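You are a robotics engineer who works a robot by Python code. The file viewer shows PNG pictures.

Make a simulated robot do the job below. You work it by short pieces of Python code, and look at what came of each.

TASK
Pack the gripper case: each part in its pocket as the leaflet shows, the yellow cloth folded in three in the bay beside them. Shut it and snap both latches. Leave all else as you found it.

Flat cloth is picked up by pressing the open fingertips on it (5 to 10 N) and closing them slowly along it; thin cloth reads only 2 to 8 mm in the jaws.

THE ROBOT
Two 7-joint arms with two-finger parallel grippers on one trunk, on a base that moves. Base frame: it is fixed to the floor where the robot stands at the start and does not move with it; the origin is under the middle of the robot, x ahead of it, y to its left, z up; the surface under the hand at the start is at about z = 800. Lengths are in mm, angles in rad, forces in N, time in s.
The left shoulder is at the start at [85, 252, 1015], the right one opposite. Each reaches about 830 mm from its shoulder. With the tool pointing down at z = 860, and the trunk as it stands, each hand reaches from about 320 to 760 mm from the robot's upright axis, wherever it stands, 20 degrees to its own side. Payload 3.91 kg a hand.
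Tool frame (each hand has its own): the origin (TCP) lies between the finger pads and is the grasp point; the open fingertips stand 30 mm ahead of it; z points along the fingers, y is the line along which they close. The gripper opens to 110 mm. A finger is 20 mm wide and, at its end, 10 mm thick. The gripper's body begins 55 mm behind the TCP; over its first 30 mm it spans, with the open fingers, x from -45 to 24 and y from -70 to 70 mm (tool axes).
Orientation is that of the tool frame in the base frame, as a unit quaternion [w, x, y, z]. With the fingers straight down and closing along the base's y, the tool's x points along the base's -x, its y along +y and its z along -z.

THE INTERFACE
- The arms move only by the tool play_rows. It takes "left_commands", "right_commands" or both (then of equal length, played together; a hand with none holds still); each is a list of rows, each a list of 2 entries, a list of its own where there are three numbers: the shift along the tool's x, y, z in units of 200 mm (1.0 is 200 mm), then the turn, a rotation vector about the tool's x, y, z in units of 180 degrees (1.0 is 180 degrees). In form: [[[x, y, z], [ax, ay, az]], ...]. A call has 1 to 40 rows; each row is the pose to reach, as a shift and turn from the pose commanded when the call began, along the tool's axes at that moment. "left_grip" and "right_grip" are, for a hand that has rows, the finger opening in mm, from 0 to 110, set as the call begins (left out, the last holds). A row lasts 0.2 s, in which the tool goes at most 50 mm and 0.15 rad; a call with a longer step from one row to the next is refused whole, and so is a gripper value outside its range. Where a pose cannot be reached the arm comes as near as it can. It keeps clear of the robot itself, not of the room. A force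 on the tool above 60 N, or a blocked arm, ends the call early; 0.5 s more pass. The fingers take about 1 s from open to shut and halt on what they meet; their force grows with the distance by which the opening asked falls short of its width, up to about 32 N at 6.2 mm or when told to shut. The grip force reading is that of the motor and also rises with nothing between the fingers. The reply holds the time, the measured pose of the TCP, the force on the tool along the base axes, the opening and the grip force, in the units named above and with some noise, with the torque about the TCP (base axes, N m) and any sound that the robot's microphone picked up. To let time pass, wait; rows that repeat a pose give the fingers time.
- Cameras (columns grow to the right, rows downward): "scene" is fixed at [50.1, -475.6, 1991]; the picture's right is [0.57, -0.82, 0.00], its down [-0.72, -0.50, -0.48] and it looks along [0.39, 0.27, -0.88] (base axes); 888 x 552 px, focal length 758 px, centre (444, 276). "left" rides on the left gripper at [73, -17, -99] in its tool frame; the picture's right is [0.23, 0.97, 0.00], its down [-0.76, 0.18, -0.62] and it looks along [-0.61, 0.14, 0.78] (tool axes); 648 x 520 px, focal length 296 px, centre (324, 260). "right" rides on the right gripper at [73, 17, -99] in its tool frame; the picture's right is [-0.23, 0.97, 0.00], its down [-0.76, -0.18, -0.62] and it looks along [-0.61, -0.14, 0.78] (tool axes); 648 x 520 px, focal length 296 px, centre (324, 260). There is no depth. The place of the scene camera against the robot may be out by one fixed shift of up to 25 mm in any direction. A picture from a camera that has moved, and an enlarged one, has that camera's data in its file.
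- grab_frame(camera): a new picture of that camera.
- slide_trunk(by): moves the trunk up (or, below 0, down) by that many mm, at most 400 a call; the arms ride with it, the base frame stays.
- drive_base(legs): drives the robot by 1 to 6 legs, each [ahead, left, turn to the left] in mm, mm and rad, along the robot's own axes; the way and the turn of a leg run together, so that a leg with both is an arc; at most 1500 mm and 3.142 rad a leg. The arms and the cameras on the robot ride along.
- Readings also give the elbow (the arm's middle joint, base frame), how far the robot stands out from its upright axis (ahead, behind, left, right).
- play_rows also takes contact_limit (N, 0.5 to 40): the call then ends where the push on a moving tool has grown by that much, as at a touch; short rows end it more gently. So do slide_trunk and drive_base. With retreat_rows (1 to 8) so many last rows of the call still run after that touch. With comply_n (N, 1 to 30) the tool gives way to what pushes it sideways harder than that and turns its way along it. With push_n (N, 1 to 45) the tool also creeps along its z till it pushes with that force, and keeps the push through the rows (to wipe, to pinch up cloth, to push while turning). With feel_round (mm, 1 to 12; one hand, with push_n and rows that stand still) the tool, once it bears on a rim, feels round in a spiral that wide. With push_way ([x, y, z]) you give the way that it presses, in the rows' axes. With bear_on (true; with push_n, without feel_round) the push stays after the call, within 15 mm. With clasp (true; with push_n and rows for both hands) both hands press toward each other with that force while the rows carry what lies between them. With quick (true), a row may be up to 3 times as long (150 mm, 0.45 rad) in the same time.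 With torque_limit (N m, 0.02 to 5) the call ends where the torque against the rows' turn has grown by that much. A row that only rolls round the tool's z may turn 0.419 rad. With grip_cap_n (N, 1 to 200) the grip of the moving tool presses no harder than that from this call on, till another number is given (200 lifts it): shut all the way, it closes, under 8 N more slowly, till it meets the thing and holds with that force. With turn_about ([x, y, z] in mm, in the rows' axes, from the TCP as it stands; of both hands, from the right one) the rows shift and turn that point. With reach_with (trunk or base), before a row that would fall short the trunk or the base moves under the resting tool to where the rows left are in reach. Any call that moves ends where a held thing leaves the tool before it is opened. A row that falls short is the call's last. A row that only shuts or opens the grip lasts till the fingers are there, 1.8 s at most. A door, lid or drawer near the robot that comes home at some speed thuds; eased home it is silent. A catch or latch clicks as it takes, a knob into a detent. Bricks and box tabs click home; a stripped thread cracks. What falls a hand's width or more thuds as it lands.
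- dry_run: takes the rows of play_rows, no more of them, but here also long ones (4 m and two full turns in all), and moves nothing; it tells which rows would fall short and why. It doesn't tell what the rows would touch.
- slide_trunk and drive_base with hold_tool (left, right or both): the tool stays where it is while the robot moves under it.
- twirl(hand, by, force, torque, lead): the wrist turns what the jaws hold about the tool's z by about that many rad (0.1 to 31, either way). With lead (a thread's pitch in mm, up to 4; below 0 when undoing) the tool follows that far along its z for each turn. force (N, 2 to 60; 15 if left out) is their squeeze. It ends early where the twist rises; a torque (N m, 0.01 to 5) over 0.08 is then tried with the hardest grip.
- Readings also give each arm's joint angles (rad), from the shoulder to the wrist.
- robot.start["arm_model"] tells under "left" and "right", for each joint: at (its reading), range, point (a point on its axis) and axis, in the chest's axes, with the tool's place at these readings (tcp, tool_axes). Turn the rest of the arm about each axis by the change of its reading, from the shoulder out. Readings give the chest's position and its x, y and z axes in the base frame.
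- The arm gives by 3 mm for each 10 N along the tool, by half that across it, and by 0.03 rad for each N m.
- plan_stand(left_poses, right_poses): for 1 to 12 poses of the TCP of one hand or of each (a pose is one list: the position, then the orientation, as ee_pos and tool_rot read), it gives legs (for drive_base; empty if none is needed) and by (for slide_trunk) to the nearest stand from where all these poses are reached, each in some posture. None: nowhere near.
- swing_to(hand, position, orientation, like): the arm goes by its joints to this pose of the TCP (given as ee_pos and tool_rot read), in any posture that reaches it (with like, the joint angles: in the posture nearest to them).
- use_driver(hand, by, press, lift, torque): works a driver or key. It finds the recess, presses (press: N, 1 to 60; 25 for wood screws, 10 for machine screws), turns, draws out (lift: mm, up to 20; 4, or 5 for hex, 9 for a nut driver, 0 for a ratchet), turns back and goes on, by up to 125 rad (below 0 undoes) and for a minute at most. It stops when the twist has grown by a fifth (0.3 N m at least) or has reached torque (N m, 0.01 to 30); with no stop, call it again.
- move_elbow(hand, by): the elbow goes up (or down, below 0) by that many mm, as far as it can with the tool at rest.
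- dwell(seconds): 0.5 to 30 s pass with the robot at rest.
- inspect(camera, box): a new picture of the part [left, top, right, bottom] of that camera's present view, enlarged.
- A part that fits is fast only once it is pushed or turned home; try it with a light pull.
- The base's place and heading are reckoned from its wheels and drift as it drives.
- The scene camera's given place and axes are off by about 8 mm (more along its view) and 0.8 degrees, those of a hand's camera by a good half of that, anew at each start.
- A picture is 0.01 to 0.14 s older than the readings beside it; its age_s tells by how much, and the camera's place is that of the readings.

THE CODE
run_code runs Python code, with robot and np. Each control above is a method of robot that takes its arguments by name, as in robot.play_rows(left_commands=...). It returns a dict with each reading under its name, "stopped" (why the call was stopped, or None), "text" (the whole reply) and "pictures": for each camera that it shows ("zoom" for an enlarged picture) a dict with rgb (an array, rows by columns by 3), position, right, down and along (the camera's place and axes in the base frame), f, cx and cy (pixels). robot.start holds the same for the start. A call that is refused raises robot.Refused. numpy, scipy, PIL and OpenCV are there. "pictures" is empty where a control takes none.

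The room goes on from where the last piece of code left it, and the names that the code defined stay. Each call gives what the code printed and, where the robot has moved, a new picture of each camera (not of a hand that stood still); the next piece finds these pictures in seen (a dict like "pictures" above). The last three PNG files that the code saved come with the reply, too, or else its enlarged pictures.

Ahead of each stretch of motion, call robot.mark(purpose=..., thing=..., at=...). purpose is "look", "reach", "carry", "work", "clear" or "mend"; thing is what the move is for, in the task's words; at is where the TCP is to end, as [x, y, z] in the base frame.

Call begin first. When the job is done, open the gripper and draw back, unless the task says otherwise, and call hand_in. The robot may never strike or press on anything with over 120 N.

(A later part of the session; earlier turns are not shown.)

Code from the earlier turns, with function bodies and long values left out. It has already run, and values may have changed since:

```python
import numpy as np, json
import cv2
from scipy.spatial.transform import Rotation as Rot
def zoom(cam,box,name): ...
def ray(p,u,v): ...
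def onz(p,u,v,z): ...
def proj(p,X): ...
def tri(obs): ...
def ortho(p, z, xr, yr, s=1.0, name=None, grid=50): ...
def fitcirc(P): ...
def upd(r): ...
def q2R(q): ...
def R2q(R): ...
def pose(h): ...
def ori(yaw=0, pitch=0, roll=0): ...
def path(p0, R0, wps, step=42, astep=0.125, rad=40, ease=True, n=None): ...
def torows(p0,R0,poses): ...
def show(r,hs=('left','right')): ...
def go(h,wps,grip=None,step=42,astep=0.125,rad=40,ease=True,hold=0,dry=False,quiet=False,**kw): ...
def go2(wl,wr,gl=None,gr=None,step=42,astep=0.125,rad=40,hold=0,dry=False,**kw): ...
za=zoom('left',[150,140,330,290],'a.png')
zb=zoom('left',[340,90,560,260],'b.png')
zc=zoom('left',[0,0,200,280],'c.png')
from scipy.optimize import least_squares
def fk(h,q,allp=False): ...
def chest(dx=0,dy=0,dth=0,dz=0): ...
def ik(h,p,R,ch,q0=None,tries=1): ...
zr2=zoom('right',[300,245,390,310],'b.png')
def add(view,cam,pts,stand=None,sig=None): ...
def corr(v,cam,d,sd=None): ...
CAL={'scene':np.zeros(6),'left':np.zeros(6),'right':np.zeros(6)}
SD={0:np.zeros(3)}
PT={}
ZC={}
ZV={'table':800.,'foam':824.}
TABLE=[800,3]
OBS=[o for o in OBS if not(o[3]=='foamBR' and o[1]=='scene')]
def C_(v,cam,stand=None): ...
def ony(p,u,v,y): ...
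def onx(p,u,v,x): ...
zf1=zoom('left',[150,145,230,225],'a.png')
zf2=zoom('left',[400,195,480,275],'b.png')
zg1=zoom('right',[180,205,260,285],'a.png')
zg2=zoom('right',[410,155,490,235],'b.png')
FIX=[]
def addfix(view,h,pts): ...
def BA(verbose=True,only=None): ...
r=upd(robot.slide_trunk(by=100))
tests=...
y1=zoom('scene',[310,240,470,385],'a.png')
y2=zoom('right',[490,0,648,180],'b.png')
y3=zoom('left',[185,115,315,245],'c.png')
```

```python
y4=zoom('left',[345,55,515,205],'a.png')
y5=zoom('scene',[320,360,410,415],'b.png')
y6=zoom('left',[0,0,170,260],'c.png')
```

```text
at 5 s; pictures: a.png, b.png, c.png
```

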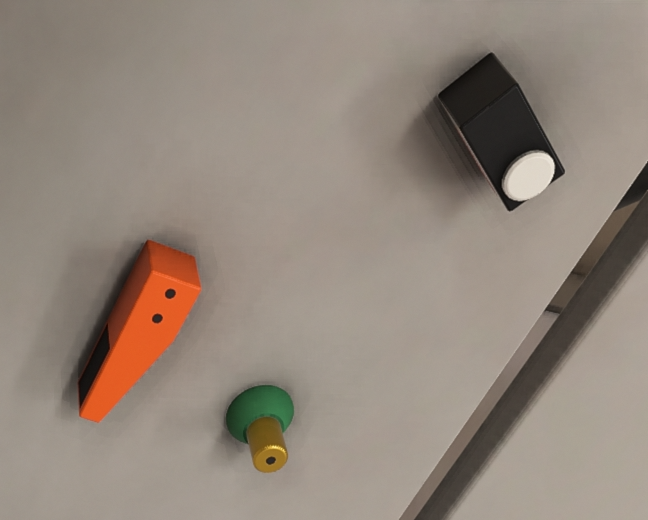

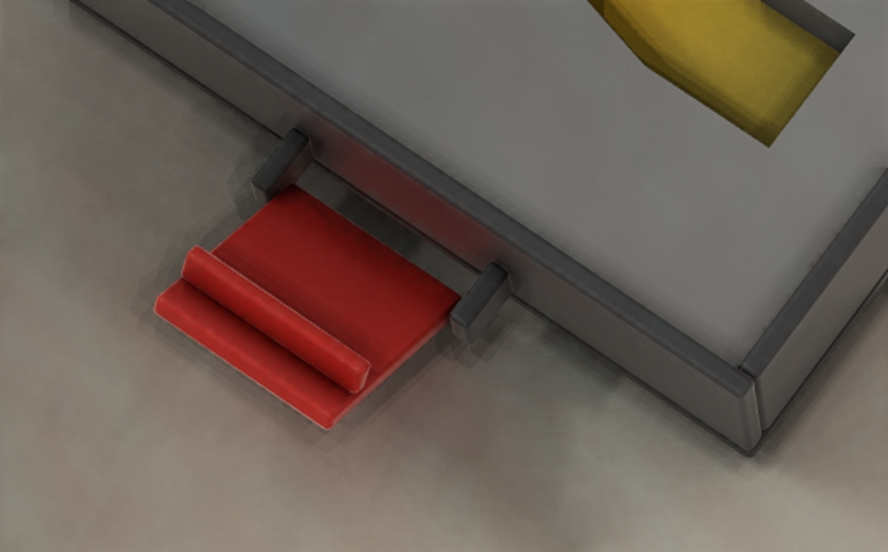

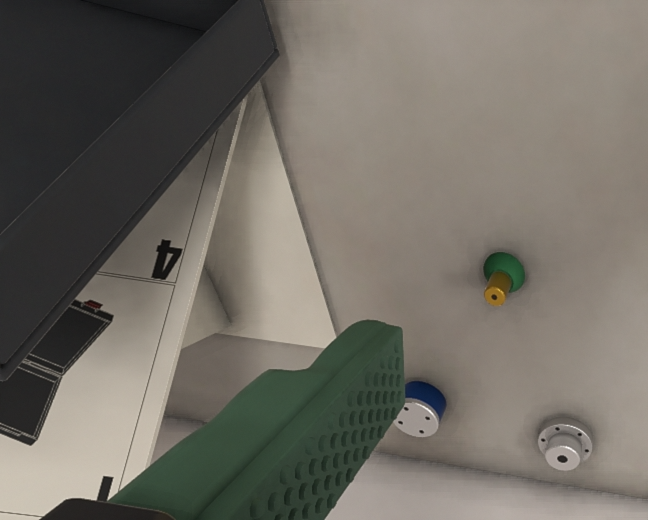

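```python
add(y1,'scene',{'fTL':(372,380),'fTF':(356,400),'gT1':(317,378),'gT2':(304,397),'gK':(250,301),'gW':(215,278),'fK':(426,480)})
add(y2,'right',{'fBR':(248,122),'fFR':(258,40),'fK':(333,19),'fTF':(469,25),'fTL':(459,67),'sBR':(227,312),'sFR':(235,255),'sFL':(346,228),'sBL':(335,288),'foamBL':(610,452),'gT2':(534,5)})
add(y3,'left',{'c1':(313,134),'fl':(449,458),'cyA':(179,377),'cyB':(167,404),'cyC':(125,385),'cyD':(136,357),'flA':(439,398),'flB':(483.5,409),'flC':(497.5,441),'flD':(410,420)})
add(za,'left',{'cyA':(164.5,388),'cyB':(154.5,410),'cyC':(112,394.5),'cyD':(121,371.5),'flA':(423,401),'flB':(467,411),'flC':(482,438),'flD':(396,419.5)})
add(y4,'left',{'c2':(271,460.5),'fh1':(170,293.5),'fh2':(157,318.5),'fbase':(148,240),'ftip':(98,422),'btn':(529,176),'sb1':(492,53),'sb2':(438,96),'st1':(565,173),'st2':(510,211),'st3':(461,128),'st4':(518,86)})
add(zb,'left',{'st1':(561,180),'st2':(501,215),'st3':(457,139),'st4':(519,98)})
for n in('fTL','fTF','gT1','gT2','gK','gW','fK'): ZC[n]='foam'
for n in('cyA','cyB','cyC','cyD'): ZC[n]='cyl'
for n in('flA','flB','flC','flD'): ZC[n]='fld'
for n in('st1','st2','st3','st4'): ZC[n]='sens'
ZV.update(cyl=830.,fld=810.,sens=834.)
BA()
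v=C_(y1,'scene'); zf=ZV['foam']
PK={}
for n,pts in {'cyl':[(394.5,106),(441,64.5),(487.5,105),(441,145.5),(408,76),(473,134)],'fl':[(560,215),(618,162.5),(677.5,215),(618,267),(577,178),(660,252)],'cupL':[(276,196),(312,163.5),(348,196),(312,227.5)],'cupR':[(387,267),(423,234),(460,267),(423,299.5)]}.items():
    PK[n]=fitcirc([onz(v,u,w,zf) for u,w in pts]); print(n,PK[n])
```

```text
scene [12.  11.4 18. ] [-0.48  0.2   0.25]
left [3.  6.5 3.3] [ 0.67 -0.66  0.45]
right [-4.4  4.7 -6.5] [0.38 1.01 0.46]
{0: array([0., 0., 0.])} {'cyl': 821.5, 'fld': 801.5, 'foam': 835.6, 'sens': 816.6, 'table': 795.6}
fix [[-0.1, -0.0], [0.0, 0.9], [0.0, -0.0], [-0.3, 0.6], [-0.0, -0.3], [0.4, 0.6], [-0.2, -0.5], [-0.3, -0.7]]
baseBL [562.9 131.7 831. ] [0.0, 0.0]
btn [587.9 540.7 823.4] [0.8, 0.6, 0.6]
c1 [709.4 247.9 830.5] [0.5, 0.6, 0.7]
c2 [716.4 502.5 828.2] [1.2, 0.5, 1.7]
clFL [522.  515.1 795.6] [1.5, 0.7]
clFR [532.6 217.6 795.6] [0.0]
cyA [844.1 189.6 821.5] [0.3, 0.3]
cyB [861.3 183.1 821.5] [0.4, 0.4]
cyC [854.7 165.7 821.5] [0.3, 0.3]
cyD [837.4 172.2 821.5] [0.2, 0.2]
fBR [ 390.5 -184.6  835.6] [0.2, 0.9, 0.4]
fFR [ 367.2 -184.7  835.6] [0.1, 0.7, 0.5]
fK [ 366.9 -160.   835.6] [0.6, 0.4]
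fTF [ 379.2 -113.2  835.7] [0.5, 0.2]
fTL [ 390.8 -113.1  835.6] [0.4, 0.2]
fbase [650.9 423.6 795.6] [0.3, 0.7, 0.5, 0.5]
fh1 [658.9 433.5 820.4] [0.1, 0.6, 0.6]
fh2 [669.1 431.9 821.3] [0.2, 0.7, 0.7]
fl [856.8 309.5 827.2] [0.8, 0.3, 1.1]
flA [846.8 300.1 801.5] [0.5, 0.4]
flB [848.5 320.9 801.5] [0.4, 0.4]
flC [866.9 329.8 801.5] [0.3, 0.3]
flD [863.7 288.1 801.5] [0.3, 0.3]
foamBL [557.7  -1.4 835.5] [1.5, 1.5, 0.6]
foamBR [ 556.5 -197.2  835.8] [1.6, 1.3]
ftip [721.8 423.9 819.6] [0.7, 0.9, 1.5, 0.8]
gK [390.4 -47.7 835.6] [0.0]
gT1 [378.2 -93.6 835.6] [0.0]
gT2 [377.6 -92.8 835.5] [9.3, 1.6]
gW [390.4 -28.4 835.6] [0.0]
hingeRL [ 564.5 -108.9  836.3] [0.0, 0.0]
hingeRR [ 564.9 -160.1  834.6] [0.3, 0.3]
lidBL [564.6 128.4 842. ] [0.2, 0.3]
rtb [ 592.6 -435.   795.6] [0.4, 0.4]
rtip [ 600.6 -439.8  821.6] [0.2, 0.2]
rw [ 644.2 -384.7  821.5] [0.2, 0.2]
sBL [ 456.5 -141.2  835.6] [0.2, 0.1, 0.3]
sBR [ 456.1 -182.9  835.6] [0.3, 0.1, 0.4]
sFL [ 435.3 -141.1  835.6] [0.4, 1.5, 0.5]
sFR [ 435.1 -182.9  835.6] [0.6, 1.2, 0.2]
sb1 [561.8 517.7 795.6] [0.9, 0.6, 1.4]
sb2 [578.  507.  795.6] [0.8, 0.6, 1.3]
st1 [586.1 556.4 816.5] [0.3, 0.3]
st2 [602.5 545.4 816.6] [0.5, 0.4]
st3 [580.9 512.4 816.6] [0.5, 0.5]
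st4 [564.6 523.3 816.6] [0.2, 0.2]
cyl [ 5.151e+02 -5.810e+01  2.090e+01  2.000e-01]
fl [ 5.152e+02 -1.550e+02  2.570e+01  1.000e-01]
cupL [446.2 -38.5  15.8   0. ]
cupR [446.2 -99.6  15.8   0. ]
at 5 s; pictures: none, as the robot has not moved
```

```python
OBS=[o for o in OBS if not(o[3]=='gT2' and o[1]=='right')]
VERT=[('sb1','st4'),('sb2','st3')]
VN={}
def key(v): return tuple(np.round(v['position'],0))
def BA(verbose=True,only=None):
    names=sorted({o[3] for o in OBS}); stands=sorted({o[2] for o in OBS}-{0}); zs=sorted({ZC[n] for n in names if n in ZC})
    shots=[]
    for o in OBS:
        if o[1]!='scene' and not any(np.linalg.norm(np.array(o[0]['position'])-s)<1.5 for s in shots): shots.append(np.array(o[0]['position']))
    si=[None if o[1]=='scene' else int(np.argmin([np.linalg.norm(o[0]['position']-s) for s in shots])) for o in OBS]
    for n in names:
        if n not in PT:
            ob=[(corr(o[0],o[1],CAL[o[1]],SD.get(o[2])),o[4],o[5]) for o in OBS if o[3]==n]
            PT[n]=onz(*ob[0],ZV[ZC[n]]) if n in ZC else tri(ob)[0]
    x0=np.r_[CAL['scene'],CAL['left'],CAL['right'],np.ravel([SD.get(s,np.zeros(3)) for s in stands]),[ZV[z] for z in zs],np.zeros(6*len(shots)),np.ravel([PT[n] for n in names])]
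    def un(x):
        c={'scene':x[:6],'left':x[6:12],'right':x[12:18]}; i=18; sd={0:np.zeros(3)}
        for s in stands: sd[s]=x[i:i+3]; i+=3
        zv=dict(zip(zs,x[i:i+len(zs)])); i+=len(zs)
        vn=x[i:i+6*len(shots)].reshape(-1,6); i+=6*len(shots)
        return c,sd,zv,vn,dict(zip(names,x[i:].reshape(-1,3)))
    groups={}
    for k,o in enumerate(OBS): groups.setdefault(id(o[0]),[]).append(k)
    UV=np.array([[o[4],o[5]] for o in OBS])
    def res(x,det=False):
        c,sd,zv,vn,P=un(x); r=np.zeros((len(OBS),2))
        for ks in groups.values():
            v,cam,s=OBS[ks[0]][:3]
            vv=corr(v,cam,c[cam]+(0 if cam=='scene' else vn[si[ks[0]]]),sd[s]); X=np.array([P[OBS[k][3]] for k in ks]); dist=np.linalg.norm(X-vv['position'],axis=1)[:,None]
            r[ks]=(proj(vv,X)-UV[ks])/v['f']*dist/(0.6 if cam=='scene' else 0.15+dist*0.0007)
        fx=[(proj(corr(v,h,c[h]),X)-uv)/v['f']*160/1.0 for v,h,X,uv in FIX]
        if det: return r,fx
        pr=[c['scene']/[20,20,20,.014,.014,.014],c['left']/[3,3,3,.006,.006,.006],c['right']/[3,3,3,.006,.006,.006]]+[sd[s]/[5,5,.01] for s in stands]
        pr.append(np.ravel(vn/[1.5,1.5,1.5,.003,.003,.003]))
        pr.append([(P[n][2]-zv[ZC[n]])/0.3 for n in names if n in ZC])
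        pr+= [(P[a][:2]-P[b][:2])/0.3 for a,b in VERT]
        if 'table' in zv: pr.append([(zv['table']-TABLE[0])/TABLE[1]])
        return np.r_[np.ravel(r),np.ravel(fx),np.concatenate(pr)]
    s=least_squares(res,x0,x_scale='jac',loss='soft_l1',f_scale=2,max_nfev=25)
    c,sd,zv,vn,P=un(s.x); CAL.update(c); SD.update(sd); ZV.update(zv); PT.update(P)
    if verbose:
        for k in c: print(k,np.round(c[k][:3],1),np.round(np.degrees(c[k][3:]),2))
        print({k:np.round(v,3) for k,v in sd.items()},{k:round(float(v),1) for k,v in zv.items()})
        for s_,n_ in zip(shots,vn): print(' shot',s_,np.round(n_[:3],1),np.round(np.degrees(n_[3:]),2))
        r,fx=res(s.x,True); print('fix',np.round(fx,1).tolist())
        for n in names:
            if only is None or n in only: print(n,np.round(P[n],1),[round(float(np.linalg.norm(e)),1) for e,o in zip(r,OBS) if o[3]==n])
np.set_printoptions(suppress=True,linewidth=160)
BA()
```

```text
scene [11.1 24.3 11.1] [0.15 0.26 0.16]
left [0.3 4.3 3.6] [-0.19  0.2   0.58]
right [-2.8  3.4 -6.8] [-0.03  0.57  0.11]
{0: array([0., 0., 0.])} {'cyl': 823.5, 'fld': 808.8, 'foam': 831.0, 'sens': 829.7, 'table': 800.0}
 shot [ 437.   16. 1135.] [-1.2 -1.3  1.3] [ 0.03 -0.03  0.06]
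 shot [ 467.2  325.1 1110.9] [0.9 0.4 0. ] [-0.08  0.06  0.14]
 shot [ 333.2 -374.8 1115.6] [-0.2  1.1 -1.1] [-0.01  0.01  0.  ]
 shot [ 335.  -376.8 1214.2] [ 0.8  0.3 -0.7] [-0.01  0.16  0.05]
 shot [ 469.1  322.8 1211.2] [-0.2 -0.6  0.2] [ 0.09 -0.   -0.07]
fix [[-0.2, -0.2], [-0.1, 0.8], [0.6, -0.0], [-0.0, 0.4], [-0.1, -0.4], [0.3, 0.4], [-0.3, -0.0], [-0.4, -0.2]]
baseBL [561.5 130.2 838.4] [0.2, 0.4]
btn [586.1 539.2 833.5] [0.5, 0.4, 0.2]
c1 [713.2 252.8 830.5] [0.7, 0.6, 0.4]
c2 [715.7 504.7 835.6] [1.9, 0.8, 1.0]
clFL [523.1 517.7 800.1] [0.8, 0.3]
clFR [533.2 217.3 800. ] [0.0]
cyA [846.9 196.7 823.5] [0.0, 0.0]
cyB [864.2 190.4 823.5] [0.3, 0.3]
cyC [857.4 173.1 823.5] [0.1, 0.1]
cyD [840.  179.4 823.6] [0.3, 0.3]
fBR [ 392.2 -183.7  831. ] [0.2, 2.3, 0.8]
fFR [ 368.5 -183.9  831. ] [0.1, 0.6, 0.4]
fK [ 368.2 -159.1  831. ] [0.6, 0.3]
fTF [ 380.5 -112.   831. ] [0.4, 0.2]
fTL [ 392.3 -111.8  831. ] [0.6, 0.3]
fbase [652.  427.4 800.1] [0.4, 0.3, 0.7, 0.2]
fh1 [659.4 436.9 825.3] [0.5, 0.3, 0.7]
fh2 [669.6 435.4 826.1] [0.1, 0.3, 0.3]
fl [862.3 315.9 827.8] [0.3, 0.1, 0.2]
flA [844.9 307.1 808.8] [0.2, 0.2]
flB [846.8 327.6 808.8] [0.1, 0.1]
flC [865.1 336.6 808.8] [0.2, 0.2]
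flD [861.7 295.5 808.8] [0.2, 0.2]
foamBL [560.7   0.9 830.9] [0.6, 0.8, 0.4]
foamBR [ 560.5 -195.5  831.2] [1.1, 1.0]
ftip [723.  428.3 824. ] [1.6, 0.5, 0.8, 0.7]
gK [391.7 -45.7 831. ] [0.0]
gT1 [379.4 -92.1 831. ] [0.0]
gT2 [369.2 -93.  831. ] [0.0]
gW [391.8 -26.1 831. ] [0.0]
hingeRL [ 567.9 -107.5  832.1] [0.4, 0.4]
hingeRR [ 568.7 -158.6  829.9] [0.5, 0.6]
lidBL [562.4 126.2 850.7] [0.2, 0.3]
rtb [ 592.2 -436.6  800. ] [0.4, 0.4]
rtip [ 599.8 -441.2  826.5] [0.1, 0.1]
rw [ 644.2 -386.2  825. ] [0.0, 0.0]
sBL [ 458.8 -139.9  831. ] [0.6, 0.3, 0.8]
sBR [ 458.5 -181.8  831. ] [0.6, 0.7, 0.3]
sFL [ 437.2 -139.9  831. ] [0.3, 2.4, 0.6]
sFR [ 437.1 -181.9  831. ] [0.7, 1.5, 0.3]
sb1 [562.6 520.3 800. ] [0.1, 0.1, 0.3]
sb2 [578.8 509.8 800. ] [0.3, 1.0, 0.4]
st1 [583.5 553.  829.7] [0.1, 0.1]
st2 [599.5 542.5 829.7] [0.3, 0.2]
st3 [578.7 509.8 829.7] [0.8, 0.6]
st4 [562.7 520.2 829.7] [0.5, 0.2]
at 5 s; pictures: none, as the robot has not moved
```

```python
v=C_(y6,'left'); print('rear',onz(v,337,338,800),onz(v,300,200,800),'front',onz(v,262,80,800)); print('wall',onz(v,400,457,800),onz(v,640,497,800))
v=C_(zc,'left'); print('rear',onz(v,243,343,800),'front',onz(v,150,128,800))
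v=C_(y2,'right'); 
for (a,b),(c,d) in (((346,228),(325,234)),((335,288),(318,279)),((469,25),(441,25))):
    P=onz(v,a,b,831); print('floor',ony(v,c,d,P[1]),P)
v=C_(y1,'scene')
for n,pts in {'cyl':[(394.5,106),(441,64.5),(487.5,105),(441,145.5),(408,76),(473,134)],'fl':[(560,215),(618,162.5),(677.5,215),(618,267),(577,178),(660,252)],'cupL':[(276,196),(312,163.5),(348,196),(312,227.5)],'cupR':[(387,267),(423,234),(460,267),(423,299.5)]}.items():
    PK[n]=fitcirc([onz(v,u,w,831) for u,w in pts]); print(n,PK[n])
for st in [(120,0,0),(130,0,0),(115,0,-8)]:
    print(st)
    for yw in (0,-15,-25,-35):
        print('  ',yw,ik('left',[843,188,842],ori(yw,20),chest(*st)))
    print('  fl',ik('left',[850,316,842],ori(0,20),chest(*st)))
    print('  Pfl',ik('left',[510,-150,862],ori(-30,20),chest(*st)))
```

```text
rear [800.11713532 122.60521377 800.        ] [692.15960813 117.91272455 800.        ] front [625.21519248 111.57874818 800.        ]
wall [929.16711806 158.96262993 800.        ] [928.05570941 400.50761641 800.        ]
rear [757.05002305 119.0535231  800.        ] front [623.0856999  109.43276994 800.        ]
floor [ 440.52764801 -142.85085579  817.87409277] [ 436.69008553 -142.85085579  831.        ]
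floor [ 457.36924518 -142.39531742  818.18051745] [ 458.50274372 -142.39531742  831.        ]
floor [ 379.9333791  -114.71180128  816.25837764] [ 380.41083901 -114.71180128  831.        ]
cyl [518.  -55.5  21.1   0.2]
fl [ 518.  -153.6   26.     0. ]
cupL [448.2 -36.   16.    0. ]
cupR [448.1 -97.9  16.    0. ]
(120, 0, 0)
   0 {'err': 0.0, 'aerr': 0.0, 'q': array([ 1.98,  0.33, -1.7 ,  0.93, -1.77,  1.11, -2.47]), 'elb': array([ 512.,  334., 1076.])}
   -15 {'err': 0.0, 'aerr': 0.0, 'q': array([ 1.98,  0.36, -1.7 ,  0.92, -1.66,  1.05, -2.79]), 'elb': array([ 509.,  342., 1077.])}
   -25 {'err': 2.2, 'aerr': 0.5, 'q': array([ 1.99,  0.37, -1.73,  0.92, -1.57,  1.02, -3.  ]), 'elb': array([ 508.,  346., 1079.])}
   -35 {'err': 21.1, 'aerr': 5.0, 'q': array([ 2.04,  0.44, -1.83,  1.09, -1.57,  0.95, -3.  ]), 'elb': array([ 503.,  366., 1093.])}
  fl {'err': 0.0, 'aerr': 0.0, 'q': array([ 1.97,  0.52, -1.68,  0.87, -1.67,  1.06, -2.74]), 'elb': array([ 491.,  392., 1076.])}
  Pfl {'err': 0.0, 'aerr': 0.0, 'q': array([ 2.01, -0.12, -1.73,  1.74, -2.01,  1.37, -1.74]), 'elb': array([ 515.,  182., 1085.])}
(130, 0, 0)
   0 {'err': 0.0, 'aerr': 0.0, 'q': array([ 1.98,  0.37, -1.7 ,  1.01, -1.79,  1.11, -2.42]), 'elb': array([ 518.,  345., 1077.])}
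   -15 {'err': 0.0, 'aerr': 0.0, 'q': array([ 1.99,  0.4 , -1.72,  1.01, -1.68,  1.05, -2.74]), 'elb': array([ 516.,  354., 1079.])}
   -25 {'err': 0.1, 'aerr': 0.0, 'q': array([ 1.98,  0.41, -1.69,  0.98, -1.62,  1.04, -2.98]), 'elb': array([ 515.,  356., 1076.])}
   -35 {'err': 17.3, 'aerr': 4.1, 'q': array([ 2.05,  0.45, -1.82,  1.12, -1.57,  0.95, -3.  ]), 'elb': array([ 511.,  372., 1094.])}
  fl {'err': 0.0, 'aerr': 0.0, 'q': array([ 1.98,  0.56, -1.69,  0.96, -1.69,  1.06, -2.69]), 'elb': array([ 495.,  405., 1078.])}
  Pfl {'err': 0.0, 'aerr': 0.0, 'q': array([ 2.01, -0.13, -1.73,  1.76, -2.01,  1.38, -1.7 ]), 'elb': array([ 524.,  180., 1085.])}
(115, 0, -8)
   0 {'err': 0.0, 'aerr': 0.0, 'q': array([ 1.98,  0.6 , -1.69,  1.16, -1.82,  1.12, -2.36]), 'elb': array([ 529.,  361., 1079.])}
   -15 {'err': 0.0, 'aerr': 0.0, 'q': array([ 1.99,  0.62, -1.72,  1.15, -1.71,  1.05, -2.67]), 'elb': array([ 526.,  368., 1083.])}
   -25 {'err': 0.0, 'aerr': 0.0, 'q': array([ 1.99,  0.63, -1.71,  1.13, -1.64,  1.03, -2.91]), 'elb': array([ 525.,  371., 1081.])}
   -35 {'err': 11.9, 'aerr': 3.0, 'q': array([ 2.05,  0.65, -1.83,  1.2 , -1.57,  0.95, -3.  ]), 'elb': array([ 522.,  379., 1096.])}
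  fl {'err': 0.0, 'aerr': 0.0, 'q': array([ 1.97,  0.79, -1.69,  1.09, -1.72,  1.06, -2.64]), 'elb': array([ 500.,  418., 1081.])}
  Pfl {'err': 0.0, 'aerr': 0.0, 'q': array([ 2.07,  0.02, -1.78,  1.85, -1.99,  1.34, -1.61]), 'elb': array([ 545.,  171., 1103.])}
at 5 s; pictures: none, as the robot has not moved
```

```python
robot.mark(purpose='reach',thing='blue cylinder part',at=[687,339,1129])
r=upd(robot.drive_base(legs=[[125,0,0]])); show(r); print(r['robot x, y, heading'],r['chest position']); STAND=1
r=go('left',[([770,250,990],ori(-15,20)),([815,205,905],ori(-18,20)),([843,190,845],ori(-18,20))],dry=True)
```

```text
t 6.6 stopped None
left [ 685.   339.6 1129.8] ypr [-0.3 11.9  0. ] F [0.2, -0.2, -0.6] T [0.01, -0.02, -0.04] gap 109.9 0.2 elb [431.0, 484.7, 1150.6] q [2.185, 0.852, -1.091, 1.527, -1.66, 1.974, -2.506]
right [ 530.4 -392.8 1117.4] ypr [ 0.1  0.1 -0. ] F [-0.3, -0.8, 0.5] T [0.01, -0.01, 0.02] gap 110.1 0.0 elb [252.7, -525.4, 1292.2] q [0.337, 2.142, 0.419, 1.925, 2.169, -1.557, 0.522]
[124.6, -0.2, 0.002] [175.8, -0.6, 1120.3]
11 rows: every row is in reach
at 7 s; pictures: scene, right, left
```

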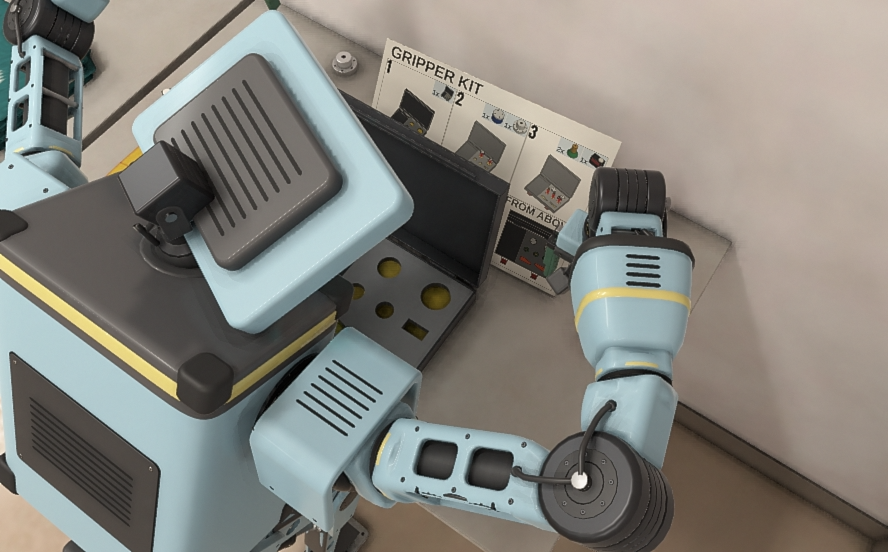

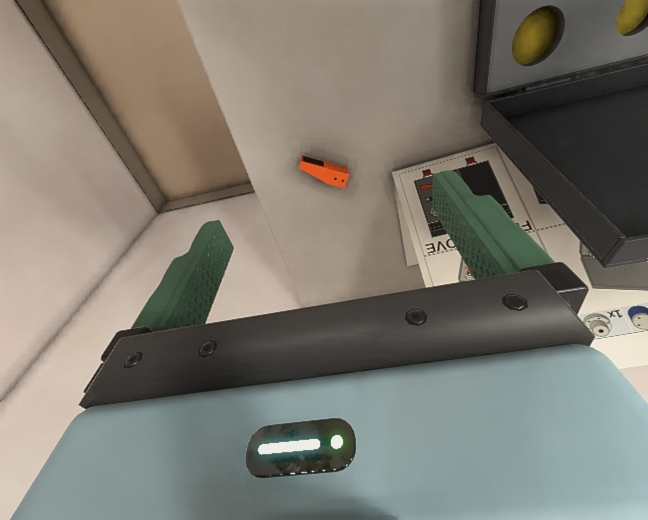

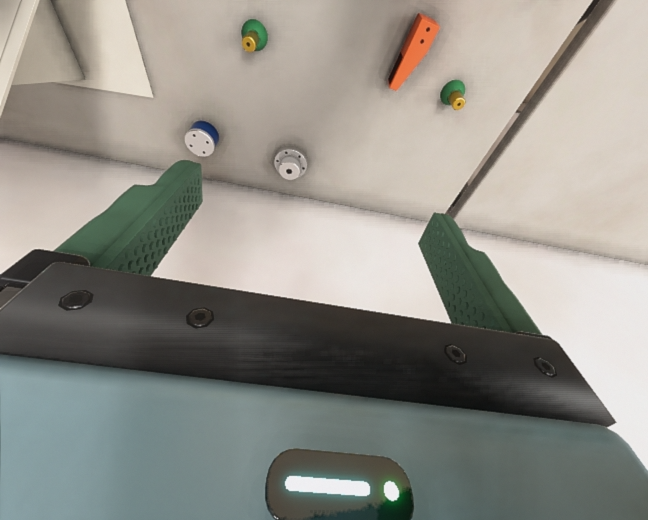

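```python
S3=dict(seen)
w1=zoom('left',[135,10,325,190],'a.png')
w2=zoom('right',[470,90,648,300],'b.png')
w3=zoom('right',[285,135,365,205],'c.png')
```

```text
at 7 s; pictures: a.png, b.png, c.png
```

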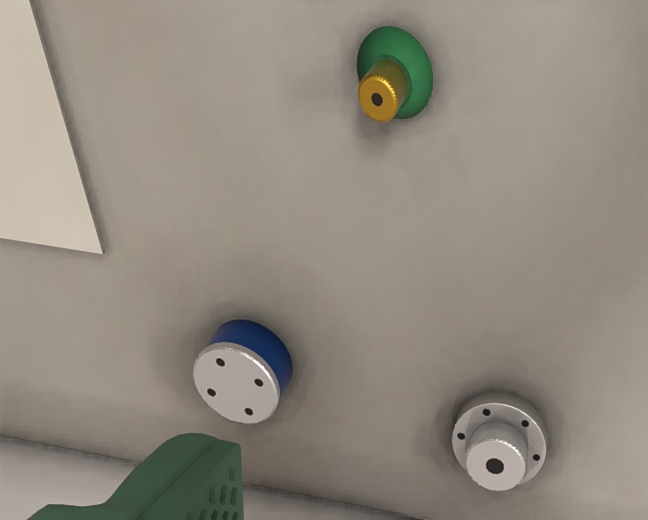

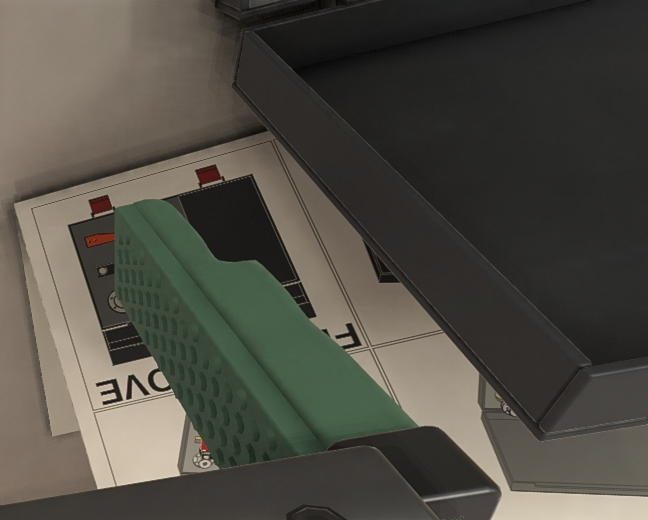

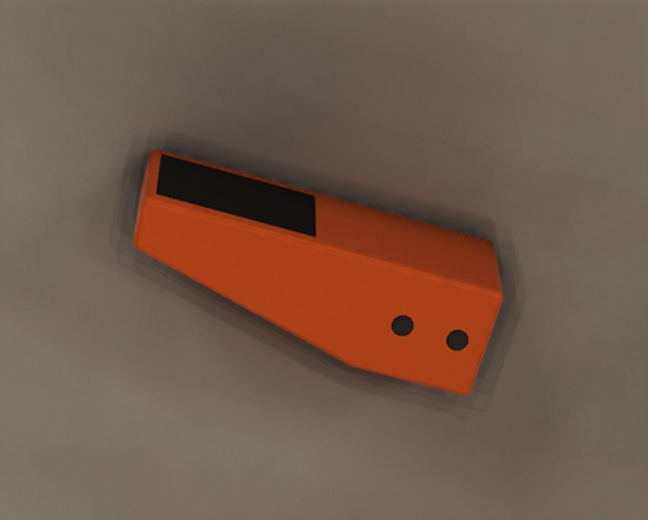

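```python
add(w1,'left',{'c1':(377,99.5),'fl':(494.5,466),'cyA':(259,382.5),'cyB':(248.5,411.5),'cyC':(211.5,392.5),'cyD':(220.5,362),'flA':(486.5,412),'flB':(525.5,423.5),'flC':(536.5,457.5),'flD':(461,436),'leafR':(103,253)})
add(S3['left'],'left',{'c2':(458.5,103.5),'fh1':(428.5,29.5),'fh2':(422,42)})
add(w3,'right',{'rtip':(134,245),'rw':(470,394),'rtb':(152,150),'rh1':(457,340),'rh2':(402,325.5)})
add(zr2,'right',{'rh1':(455,356),'rh2':(402,345.5)},stand=0)
ZC['leafR']='table'
BA(only=['c1','c2','fl','cyA','cyB','cyC','cyD','flA','flC','leafR','rh1','rh2','rtip','fh1','fh2'])
v=C_(w1,'left',0)
for z in (822,825,828): print(z,fitcirc([onz(v,u,w,z) for u,w in [(259,382.5),(248.5,411.5),(211.5,392.5),(220.5,362)]]),fitcirc([onz(v,u,w,z) for u,w in [(193,371),(222,344),(279,395),(250,423),(215,411),(262,361)]]))
print(fitcirc([onz(v,u,w,800) for u,w in [(241,319.5),(262,325),(280,340),(291,362),(222,324)]]))
```

```text
scene [10.2 21.8 11. ] [0.03 0.3  0.16]
left [0.2 4.4 3.7] [-0.12  0.22  0.57]
right [-2.7  3.5 -6.9] [-0.02  0.52  0.11]
{0: array([0., 0., 0.]), 1: array([-0.979,  0.468, -0.   ])} {'cyl': 824.2, 'fld': 808.4, 'foam': 830.9, 'sens': 829.5, 'table': 799.9}
 shot [ 437.   16. 1135.] [-1.  -1.3  1.6] [ 0.03 -0.05  0.06]
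 shot [ 467.2  325.1 1110.9] [0.8 0.1 0.2] [-0.07  0.03  0.11]
 shot [ 333.2 -374.8 1115.6] [-0.   1.1 -1.2] [-0.01  0.02 -0.02]
 shot [ 335.  -376.8 1214.2] [ 1.   0.2 -0.7] [0.   0.18 0.04]
 shot [ 469.1  322.8 1211.2] [-0.5 -1.1  0.5] [ 0.09 -0.01 -0.08]
 shot [ 591.9  322.  1210.5] [ 0.3  0.8 -0.7] [-0.    0.06  0.03]
 shot [ 458.2 -374.8 1215.3] [-0.3  0.1  0. ] [-0.   -0.04  0.03]
fix [[-0.2, -0.3], [-0.2, 0.8], [0.6, 0.0], [-0.0, 0.4], [-0.1, -0.4], [0.4, 0.4], [-0.3, -0.0], [-0.4, -0.2]]
c1 [712.5 252.5 830.6] [0.7, 0.7, 0.6, 0.3]
c2 [714.5 503.1 836. ] [2.0, 1.0, 1.6, 1.3]
cyA [845.  197.  824.2] [0.3, 0.1, 0.3]
cyB [862.4 190.6 824.2] [0.5, 0.3, 0.2]
cyC [855.8 173.4 824.2] [0.2, 0.1, 0.2]
cyD [838.3 179.7 824.2] [0.3, 0.3, 0.0]
fh1 [658.5 436.2 825.4] [1.3, 0.6, 0.4, 1.4]
fh2 [669.5 435.  825.7] [0.9, 0.7, 0.4, 1.0]
fl [862.1 315.5 827.2] [0.3, 0.3, 0.2, 0.6]
flA [844.2 306.8 808.4] [0.1, 0.2, 0.1]
flC [864.6 336.3 808.4] [0.4, 0.1, 0.3]
leafR [810.8 123.1 799.9] [0.0]
rh1 [ 631.9 -386.3  826. ] [0.0, 0.0]
rh2 [ 626.7 -395.9  825.9] [0.0, 0.0]
rtip [ 599.9 -441.1  826.2] [0.2, 0.1, 0.2]
822 [852.2 183.5  13.1   0.1] [850.8 184.3  20.6   0.3]
825 [850.2 184.6  13.    0.1] [848.9 185.4  20.4   0.3]
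828 [848.2 185.7  12.9   0.1] [846.9 186.5  20.3   0.3]
[847.7 185.9  19.4   0.1]
at 7 s; pictures: none, as the robot has not moved
```

```python
Rg=ori(-18,20); G=np.array([851,184.5,813.5]); Tg=G-Rg.apply([4,0,30]); print(Tg)
robot.mark(purpose='reach',thing='blue cylinder part',at=Tg.tolist())
r=go('left',[([775,255,985],ori(-15,19)),(Tg+[-14,8,45],Rg)],grip=66)
```

```text
[844.81638858 186.50917714 843.0588592 ]
t 9.0 stopped None
left [829.5 197.6 886.6] ypr [-17.8  20.1  -0. ] F [0.4, 0.0, 0.4] T [0.02, 0.01, 0.0] gap 66.4 0.0 elb [502.5, 374.4, 1059.3] q [1.908, 0.457, -1.377, 1.105, -1.876, 1.274, -2.806]
  > left joints allow a turn about the tool's z of: [0.175, -6.109]
at 9 s; pictures: scene, left
```

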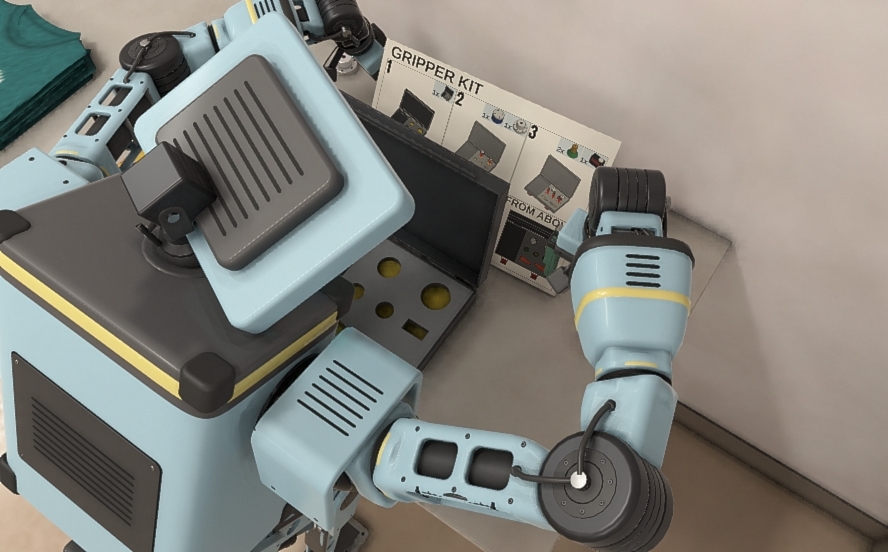

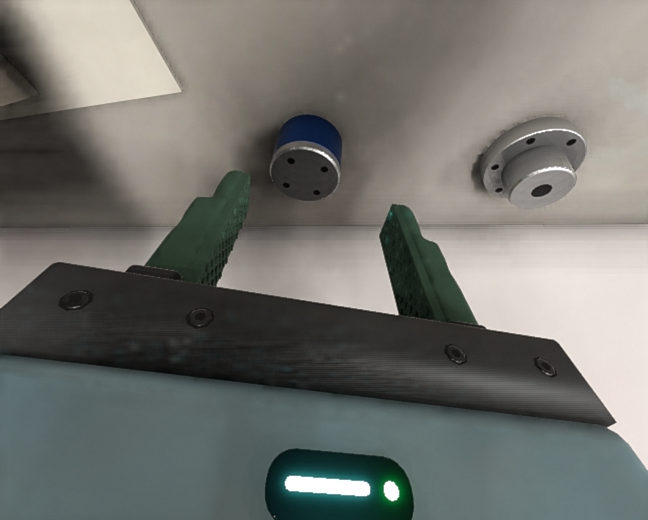

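```python
w4=zoom('left',[230,100,410,240],'a.png')
w5=zoom('left',[470,105,600,220],'b.png')
def blobs(v,seeds,rad=14,dark=True):
    g=cv2.cvtColor(v['rgb'],cv2.COLOR_RGB2GRAY).astype(float); out=[]
    for u,w in seeds:
        u0,w0=int(u),int(w); P=g[max(0,w0-rad):w0+rad+1,max(0,u0-rad):u0+rad+1]
        th=(np.percentile(P,70)+P.min())/2; m=(P<th).astype(np.uint8)
        n,lab,st,c=cv2.connectedComponentsWithStats(m); 
        k=1+np.argmin(np.linalg.norm(c[1:]-[min(rad,u0),min(rad,w0)],axis=1)); out.append((round(c[k][0]+max(0,u0-rad)+.5,1),round(c[k][1]+max(0,w0-rad)+.5,1)))
    return out
v=C_(w4,'left')
sd=[proj(v,PT[n]) for n in('cyA','cyB','cyC','cyD')]; print(np.round(sd)); b4=blobs(w4,sd,24); print(b4)
v=C_(w5,'left'); sd=[proj(v,PT[n]) for n in('flA','flB','flD','fl')]; print(np.round(sd))
```

```text
[[374. 254.]
 [344. 336.]
 [238. 310.]
 [258. 223.]]
[(np.float64(364.5), np.float64(258.4)), (np.float64(352.5), np.float64(348.5)), (np.float64(214.1), np.float64(317.2)), (np.float64(234.5), np.float64(231.0))]
[[334. 164.]
 [512. 170.]
 [173. 279.]
 [384. 384.]]
at 9 s; pictures: a.png, b.png
```

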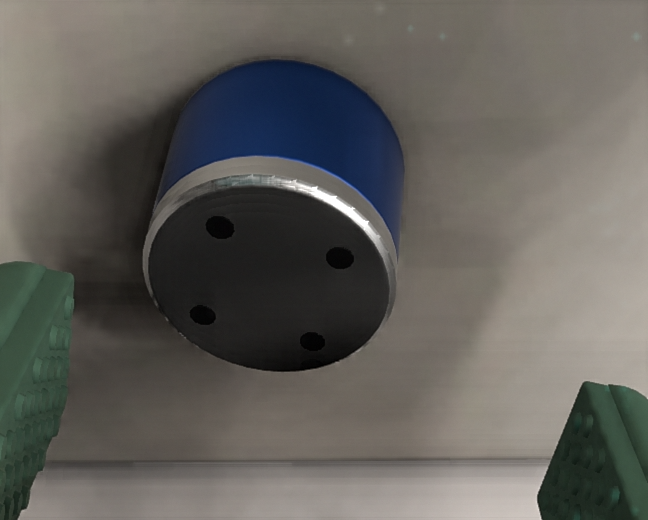

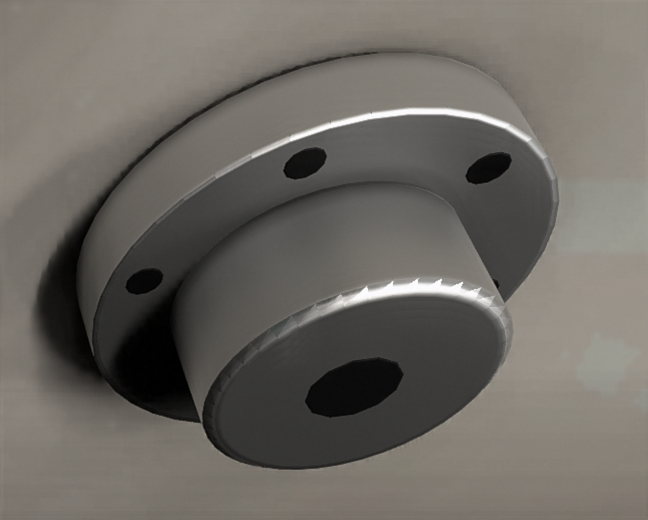

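```python
add(w4,'left',{'cyA':(340,258),'cyB':(312.5,341.5),'cyC':(202.5,315),'cyD':(220,227)})
add(w5,'left',{'flA':(305,163),'flB':(488.5,168),'flD':(144,281),'fl':(354,387)})
add(seen['left'],'left',{'leafR':(181.5,92.5)})
addfix(w4,'left',[([10,-33.2,30],(74,274)),([10,33.2,30],(585,381)),([-10,33.2,30],(537,500))])
BA(only=['c1','c2','fl','cyA','cyB','cyC','cyD','flA','flB','flC','flD','leafR','sFL','foamBL'])
p,R=pose('left'); print(R.inv().apply(w4['position']-p),[np.round(R.inv().apply(w4[k]),4) for k in('right','down','along')])
v=C_(w4,'left',0)
for z in (822,825,828): print(z,fitcirc([onz(v,u,w,z) for u,w in [(340,258),(312.5,341.5),(202.5,315),(220,227)]]))
print(fitcirc([onz(v,u,w,800) for u,w in [(280,59),(225,70),(188,103),(340,75),(385,110),(402,150)]]))
```

```text
scene [ 7.7 20.3 11.9] [-0.03  0.38  0.17]
left [1.9 4.2 3.2] [-0.1  -0.03  0.5 ]
right [-2.7  3.7 -7.1] [0.03 0.52 0.13]
{0: array([0., 0., 0.]), 1: array([-0.659,  1.926, -0.001])} {'cyl': 826.0, 'fld': 810.2, 'foam': 832.0, 'sens': 830.1, 'table': 800.4}
 shot [ 437.   16. 1135.] [-1.3 -1.2  1.4] [-0.01  0.03  0.09]
 shot [ 467.2  325.1 1110.9] [ 0.2  0.1 -0. ] [-0.1   0.    0.09]
 shot [ 333.2 -374.8 1115.6] [ 0.3  1.1 -1.5] [-0.    0.05 -0.01]
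 shot [ 335.  -376.8 1214.2] [ 1.3  0.2 -0.8] [0.01 0.21 0.05]
 shot [ 469.1  322.8 1211.2] [-0.7 -1.1  0.5] [ 0.08 -0.03 -0.1 ]
 shot [ 591.9  322.  1210.5] [-0.5  0.6 -1.2] [ 0.07 -0.02 -0.1 ]
 shot [ 458.2 -374.8 1215.3] [-0.8  0.1  0. ] [-0.01 -0.08  0.02]
 shot [727.6 210.7 953.4] [ 1.9 -0.7  0.8] [0.02 0.   0.13]
fix [[-1.1, 0.3], [-1.0, 1.2], [-0.7, 0.4], [-1.1, 0.8], [0.0, -0.4], [0.4, 0.4], [-0.5, -0.0], [-0.5, -0.2], [2.5, -0.4], [1.5, -0.7], [1.1, -0.2]]
c1 [711.3 251.8 831.9] [0.8, 0.7, 0.5, 0.3]
c2 [713.8 501.8 836.4] [2.1, 1.1, 1.7, 1.5]
cyA [843.3 196.  826. ] [0.4, 0.2, 0.1, 0.2]
cyB [860.7 189.6 826. ] [0.4, 0.4, 0.3, 0.3]
cyC [854.2 172.3 825.9] [0.2, 0.2, 0.3, 0.3]
cyD [836.7 178.6 826. ] [0.2, 0.4, 0.2, 0.2]
fl [860.7 314.2 828.4] [0.2, 0.4, 0.2, 0.4, 0.1]
flA [842.5 305.5 810.2] [0.1, 0.2, 0.1, 0.1]
flB [844.1 326.1 810.2] [0.3, 0.4, 0.3, 0.2]
flC [862.7 334.9 810.2] [0.4, 0.1, 0.4]
flD [859.4 293.9 810.1] [0.3, 0.2, 0.3, 0.0]
foamBL [559.9   1.2 831.8] [0.9, 1.2, 0.4]
leafR [810.3 121.  800.4] [0.9, 0.5]
sFL [ 436.7 -139.3  831.9] [0.3, 2.4, 0.6]
[ 72.01269555 -18.62441204 -97.3897477 ] [array([ 0.2278,  0.9737, -0.0016]), array([-0.7625,  0.1774, -0.6221]), array([-0.6055,  0.1429,  0.7829])]
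822 [853.5 179.4  13.7   0.1]
825 [850.8 180.2  13.4   0.1]
828 [848.1 180.9  13.1   0.1]
[847.2 181.5  19.7   0.1]
at 9 s; pictures: none, as the robot has not moved
```

```python
MN={'left':(np.array([72.8,-17.6,-97.2]),np.array([[0.2272,0.9738,0],[-0.762,0.178,-0.6225],[-0.6063,0.1415,0.7826]]).T),
    'right':(np.array([74.0,17.6,-98.8]),np.array([[-0.2272,0.9738,0],[-0.762,-0.178,-0.6225],[-0.6063,-0.1415,0.7826]]).T)}
def orth(M): U,_,Vt=np.linalg.svd(M); return U@Vt
def camtool(v,h):
    M=orth(np.array([v['right'],v['down'],v['along']],float).T); t,A=MN[h]; R=M@orth(A).T
    return np.array(v['position'])-R@t, Rot.from_matrix(R)
FIX=[]
def addfix(view,h,pts):
    p,R=camtool(view,h); v={k:view[k] for k in('position','right','down','along','f','cx','cy')}
    for x,uv in pts: FIX.append((v,h,p+R.apply(x),uv))
addfix(zf1,'left',[([10,-55,30],(398,121)),([-10,-55,30],(406,372))]); addfix(zf2,'left',[([10,55,30],(285,112)),([-10,55,30],(181,319))])
addfix(zg1,'right',[([10,-55,30],(321,97)),([-10,-55,30],(416,280))]); addfix(zg2,'right',[([10,55,30],(211,122)),([-10,55,30],(212,358))])
addfix(w4,'left',[([10,-33.2,30],(74,274)),([10,33.2,30],(585,381)),([-10,33.2,30],(537,500))])
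BA(only=['cyA','cyC','fl'])
def W(view,h):
    # calibrated camera, placed so that it agrees with the present TCP reading (for relative aiming)
    v=corr(view,h,CAL[h]); pc,Rc=camtool(view,h); p,R=pose(h); D=(R*Rc.inv())
    o=dict(v); o.update(position=p+D.apply(v['position']-pc),right=D.apply(v['right']),down=D.apply(v['down']),along=D.apply(v['along'])); return o
v=W(w4,'left'); print(camtool(w4,'left')[0],pose('left')[0])
for z in (822,825,828,831): print(z,fitcirc([onz(v,u,w,z) for u,w in [(340,258),(312.5,341.5),(202.5,315),(220,227)]]))
for z in (798,800,802): print(z,fitcirc([onz(v,u,w,z) for u,w in [(280,59),(225,70),(188,103),(340,75),(385,110),(402,150)]]))
```

```text
scene [ 6.5 20.  11.7] [-0.03  0.41  0.19]
left [2.4 4.1 4. ] [-0.11 -0.02  0.52]
right [-2.2  3.3 -7.3] [0.02 0.49 0.14]
{0: array([0., 0., 0.]), 1: array([-0.675,  1.932, -0.001])} {'cyl': 825.3, 'fld': 809.6, 'foam': 831.5, 'sens': 829.6, 'table': 800.0}
 shot [ 437.   16. 1135.] [-1.3 -1.1  1.2] [-0.01  0.01  0.09]
 shot [ 467.2  325.1 1110.9] [ 0.2  0.2 -0.1] [-0.1   0.    0.09]
 shot [ 333.2 -374.8 1115.6] [ 0.3  1.1 -1.3] [-0.    0.05 -0.01]
 shot [ 335.  -376.8 1214.2] [ 1.3  0.2 -0.8] [0.01 0.2  0.05]
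 shot [ 469.1  322.8 1211.2] [-0.7 -1.   0.4] [ 0.08 -0.03 -0.1 ]
 shot [ 591.9  322.  1210.5] [-0.5  0.7 -1.3] [ 0.06 -0.03 -0.1 ]
 shot [ 458.2 -374.8 1215.3] [-0.8  0.2  0.1] [-0.02 -0.08  0.02]
 shot [727.6 210.7 953.4] [ 2.  -0.8  0.7] [0.03 0.   0.14]
fix [[-0.3, -0.1], [-0.2, 0.9], [0.5, -0.1], [-0.1, 0.4], [-0.1, -0.4], [0.4, 0.4], [-0.4, -0.1], [-0.4, -0.2], [0.6, 0.0], [0.1, -0.2], [-0.3, 0.3]]
cyA [843.9 196.6 825.3] [0.4, 0.2, 0.1, 0.2]
cyC [854.8 172.9 825.3] [0.2, 0.2, 0.3, 0.3]
fl [861.3 314.9 827.8] [0.2, 0.3, 0.2, 0.4, 0.0]
[829.81118071 196.6152079  886.97761545] [829.5 197.6 886.6]
822 [853.1 180.9  13.6   0.1]
825 [850.4 181.7  13.3   0.1]
828 [847.7 182.4  13.    0.1]
831 [845.  183.2  12.7   0.1]
798 [848.4 182.6  19.8   0.1]
800 [846.9 183.   19.6   0.1]
802 [845.4 183.4  19.3   0.1]
at 9 s; pictures: none, as the robot has not moved
```

```python
G=np.array([847.2,182.8,815.5]); Tg=G-Rg.apply([4,0,30])
robot.mark(purpose='reach',thing='blue cylinder part',at=Tg.tolist())
r=go('left',[(Tg,Rg)],step=18)
def grip(h,g,n=1,**kw):
    r=upd(robot.play_rows(**{h+'_commands':[[[0,0,0],[0,0,0]]]*n,h+'_grip':g},**kw)); show(r,(h,)); return r
print(Tg)
r=grip('left',0,grip_cap_n=25)
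```

```text
t 10.5 stopped None
left [842.4 181.  845.9] ypr [-18.2  20.2  -0. ] F [0.2, 0.4, 0.7] T [0.0, -0.01, -0.01] gap 66.4 0.1 elb [509.9, 349.8, 1041.3] q [1.859, 0.375, -1.393, 0.974, -1.892, 1.196, -2.854]
  > left joints allow a turn about the tool's z of: [0.175, -6.109]
[841.01638858 184.80917714 845.0588592 ]
t 11.8 stopped None
left [842.5 180.9 845.8] ypr [-18.3  20.1  -0. ] F [0.6, 2.2, 0.7] T [-0.02, 0.0, 0.01] gap 39.2 24.8 elb [509.9, 349.8, 1041.3] q [1.859, 0.375, -1.393, 0.974, -1.892, 1.196, -2.854]
  > left joints allow a turn about the tool's z of: [0.175, -6.109]
at 12 s; pictures: scene, left
```

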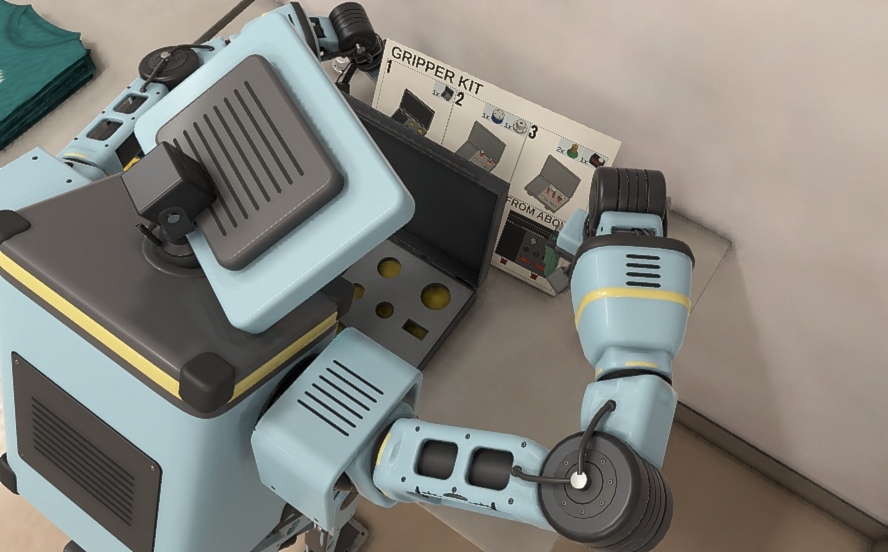

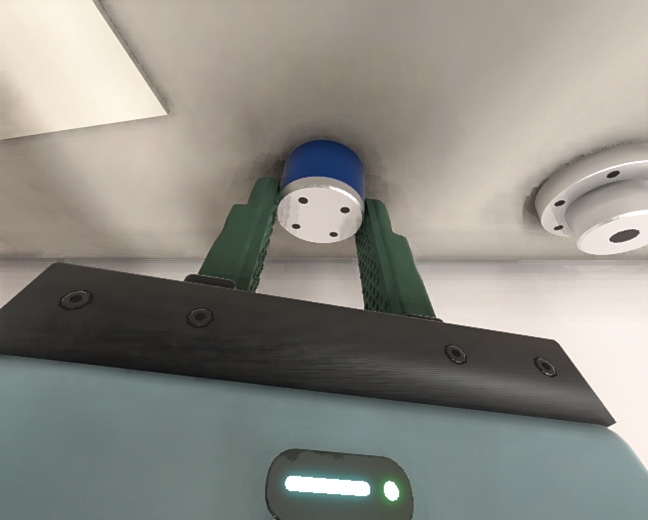

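```python
w6=zoom('left',[255,130,395,250],'a.png')
print(camtool(w6,'left')[0],pose('left')[0])
CMD={'left':(np.array([842.3,181.5,846.2]),ori(-18.2,20.1)),'right':pose('right')}
def cmdpose(h): return CMD[h]
def after(h,r,ps):
    p,R=pose(h)
    if r['stopped'] is None and np.linalg.norm(p-ps[0])<6: CMD[h]=ps
    else: CMD[h]=(p,R); print('  (command reset to the reading)')
def go(h,wps,grip=None,step=42,astep=0.125,rad=40,ease=True,hold=0,dry=False,quiet=False,**kw):
    p0,R0=CMD[h]; ps=path(p0,R0,wps,step,astep,rad,ease); ps+= [ps[-1]]*hold
    a={h+'_commands':torows(p0,R0,ps)}
    if dry:
        r=robot.dry_run(**a); print(len(ps),'rows:',r['text']); return r
    if grip is not None: a[h+'_grip']=grip
    r=upd(robot.play_rows(**a,**kw))
    if not quiet: show(r,(h,)); print('  miss',np.round(pose(h)[0]-ps[-1][0],1))
    after(h,r,ps[-1]); return r
Rp=ori(-5,20)
r=go('left',[([835,195,885],Rg),([740,275,935],ori(-8,20)),([520,270,935],ori(0,20)),([470,120,925],Rp),([495,-55,895],Rp)],dry=True,rad=70)
```

```text
[841.7700397  182.43010972 845.48511979] [842.5 180.9 845.8]
20 rows: left hand would fall short: row 12, 13, 14, 15 (row 12: joint 4 at its end (1 is at the shoulder); short by 16.0 mm and 0.017 rad; another posture of the arm reaches the last pose; with reach_with the robot looks for a place from which the rows are in reach)
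at 12 s; pictures: scene, a.png
```

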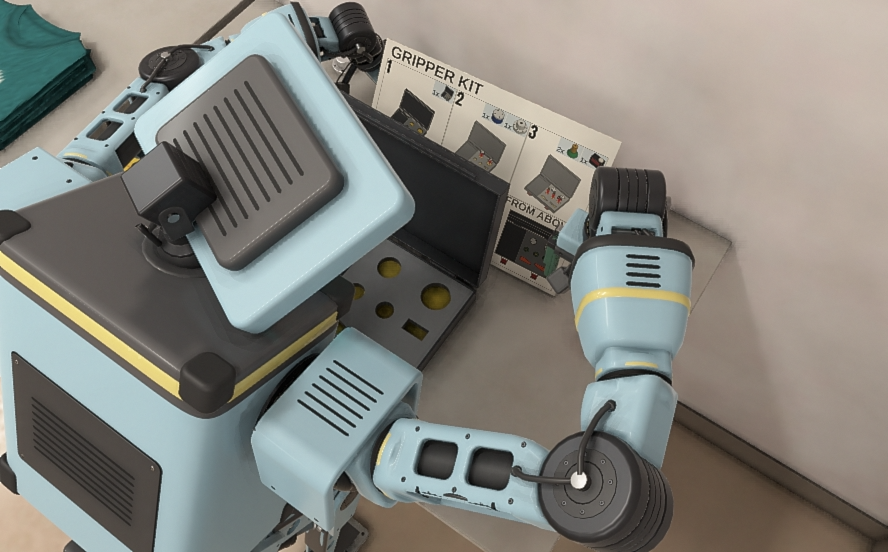

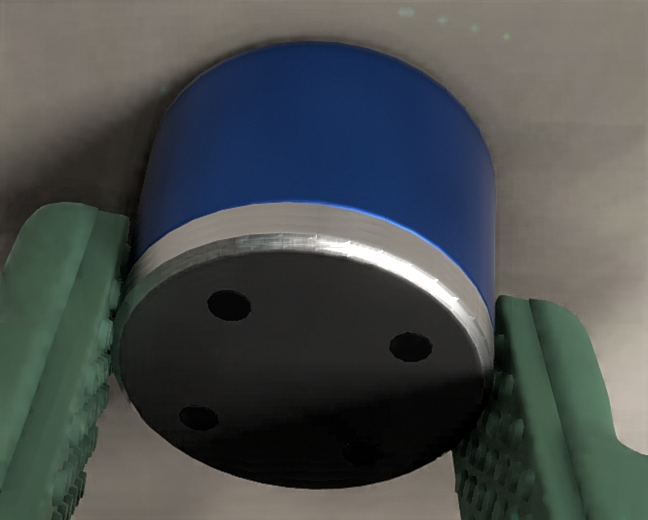

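```python
def Wc(view,h): return corr(view,h,CAL[h])
v=Wc(w6,'left'); pc,Rc=camtool(w6,'left')
for z in (826,828.5,831): print(z,fitcirc([onz(v,u,w,z) for u,w in [(410,347),(363,454),(198,418),(229,305)]]))
for z in (798,800,802): print(z,fitcirc([onz(v,u,w,z) for u,w in [(320,41),(260,48),(205,70),(168,107),(400,58),(455,100),(490,155)]]))
r=go('left',[([835,195,885],Rg),([740,275,905],ori(-8,15)),([530,260,900],ori(0,3)),([495,120,898],ori(-5,8)),([505,-55,893],Rp)],dry=True,rad=70)
```

```text
826 [849.3 179.9  13.3   0.2]
828.5 [846.3 180.5  13.    0.2]
831 [843.3 181.1  12.6   0.2]
798 [847.9 180.3  19.9   0.1]
800 [846.1 180.6  19.6   0.1]
802 [844.3 181.   19.2   0.1]
19 rows: every row is in reach
at 12 s; pictures: scene
```

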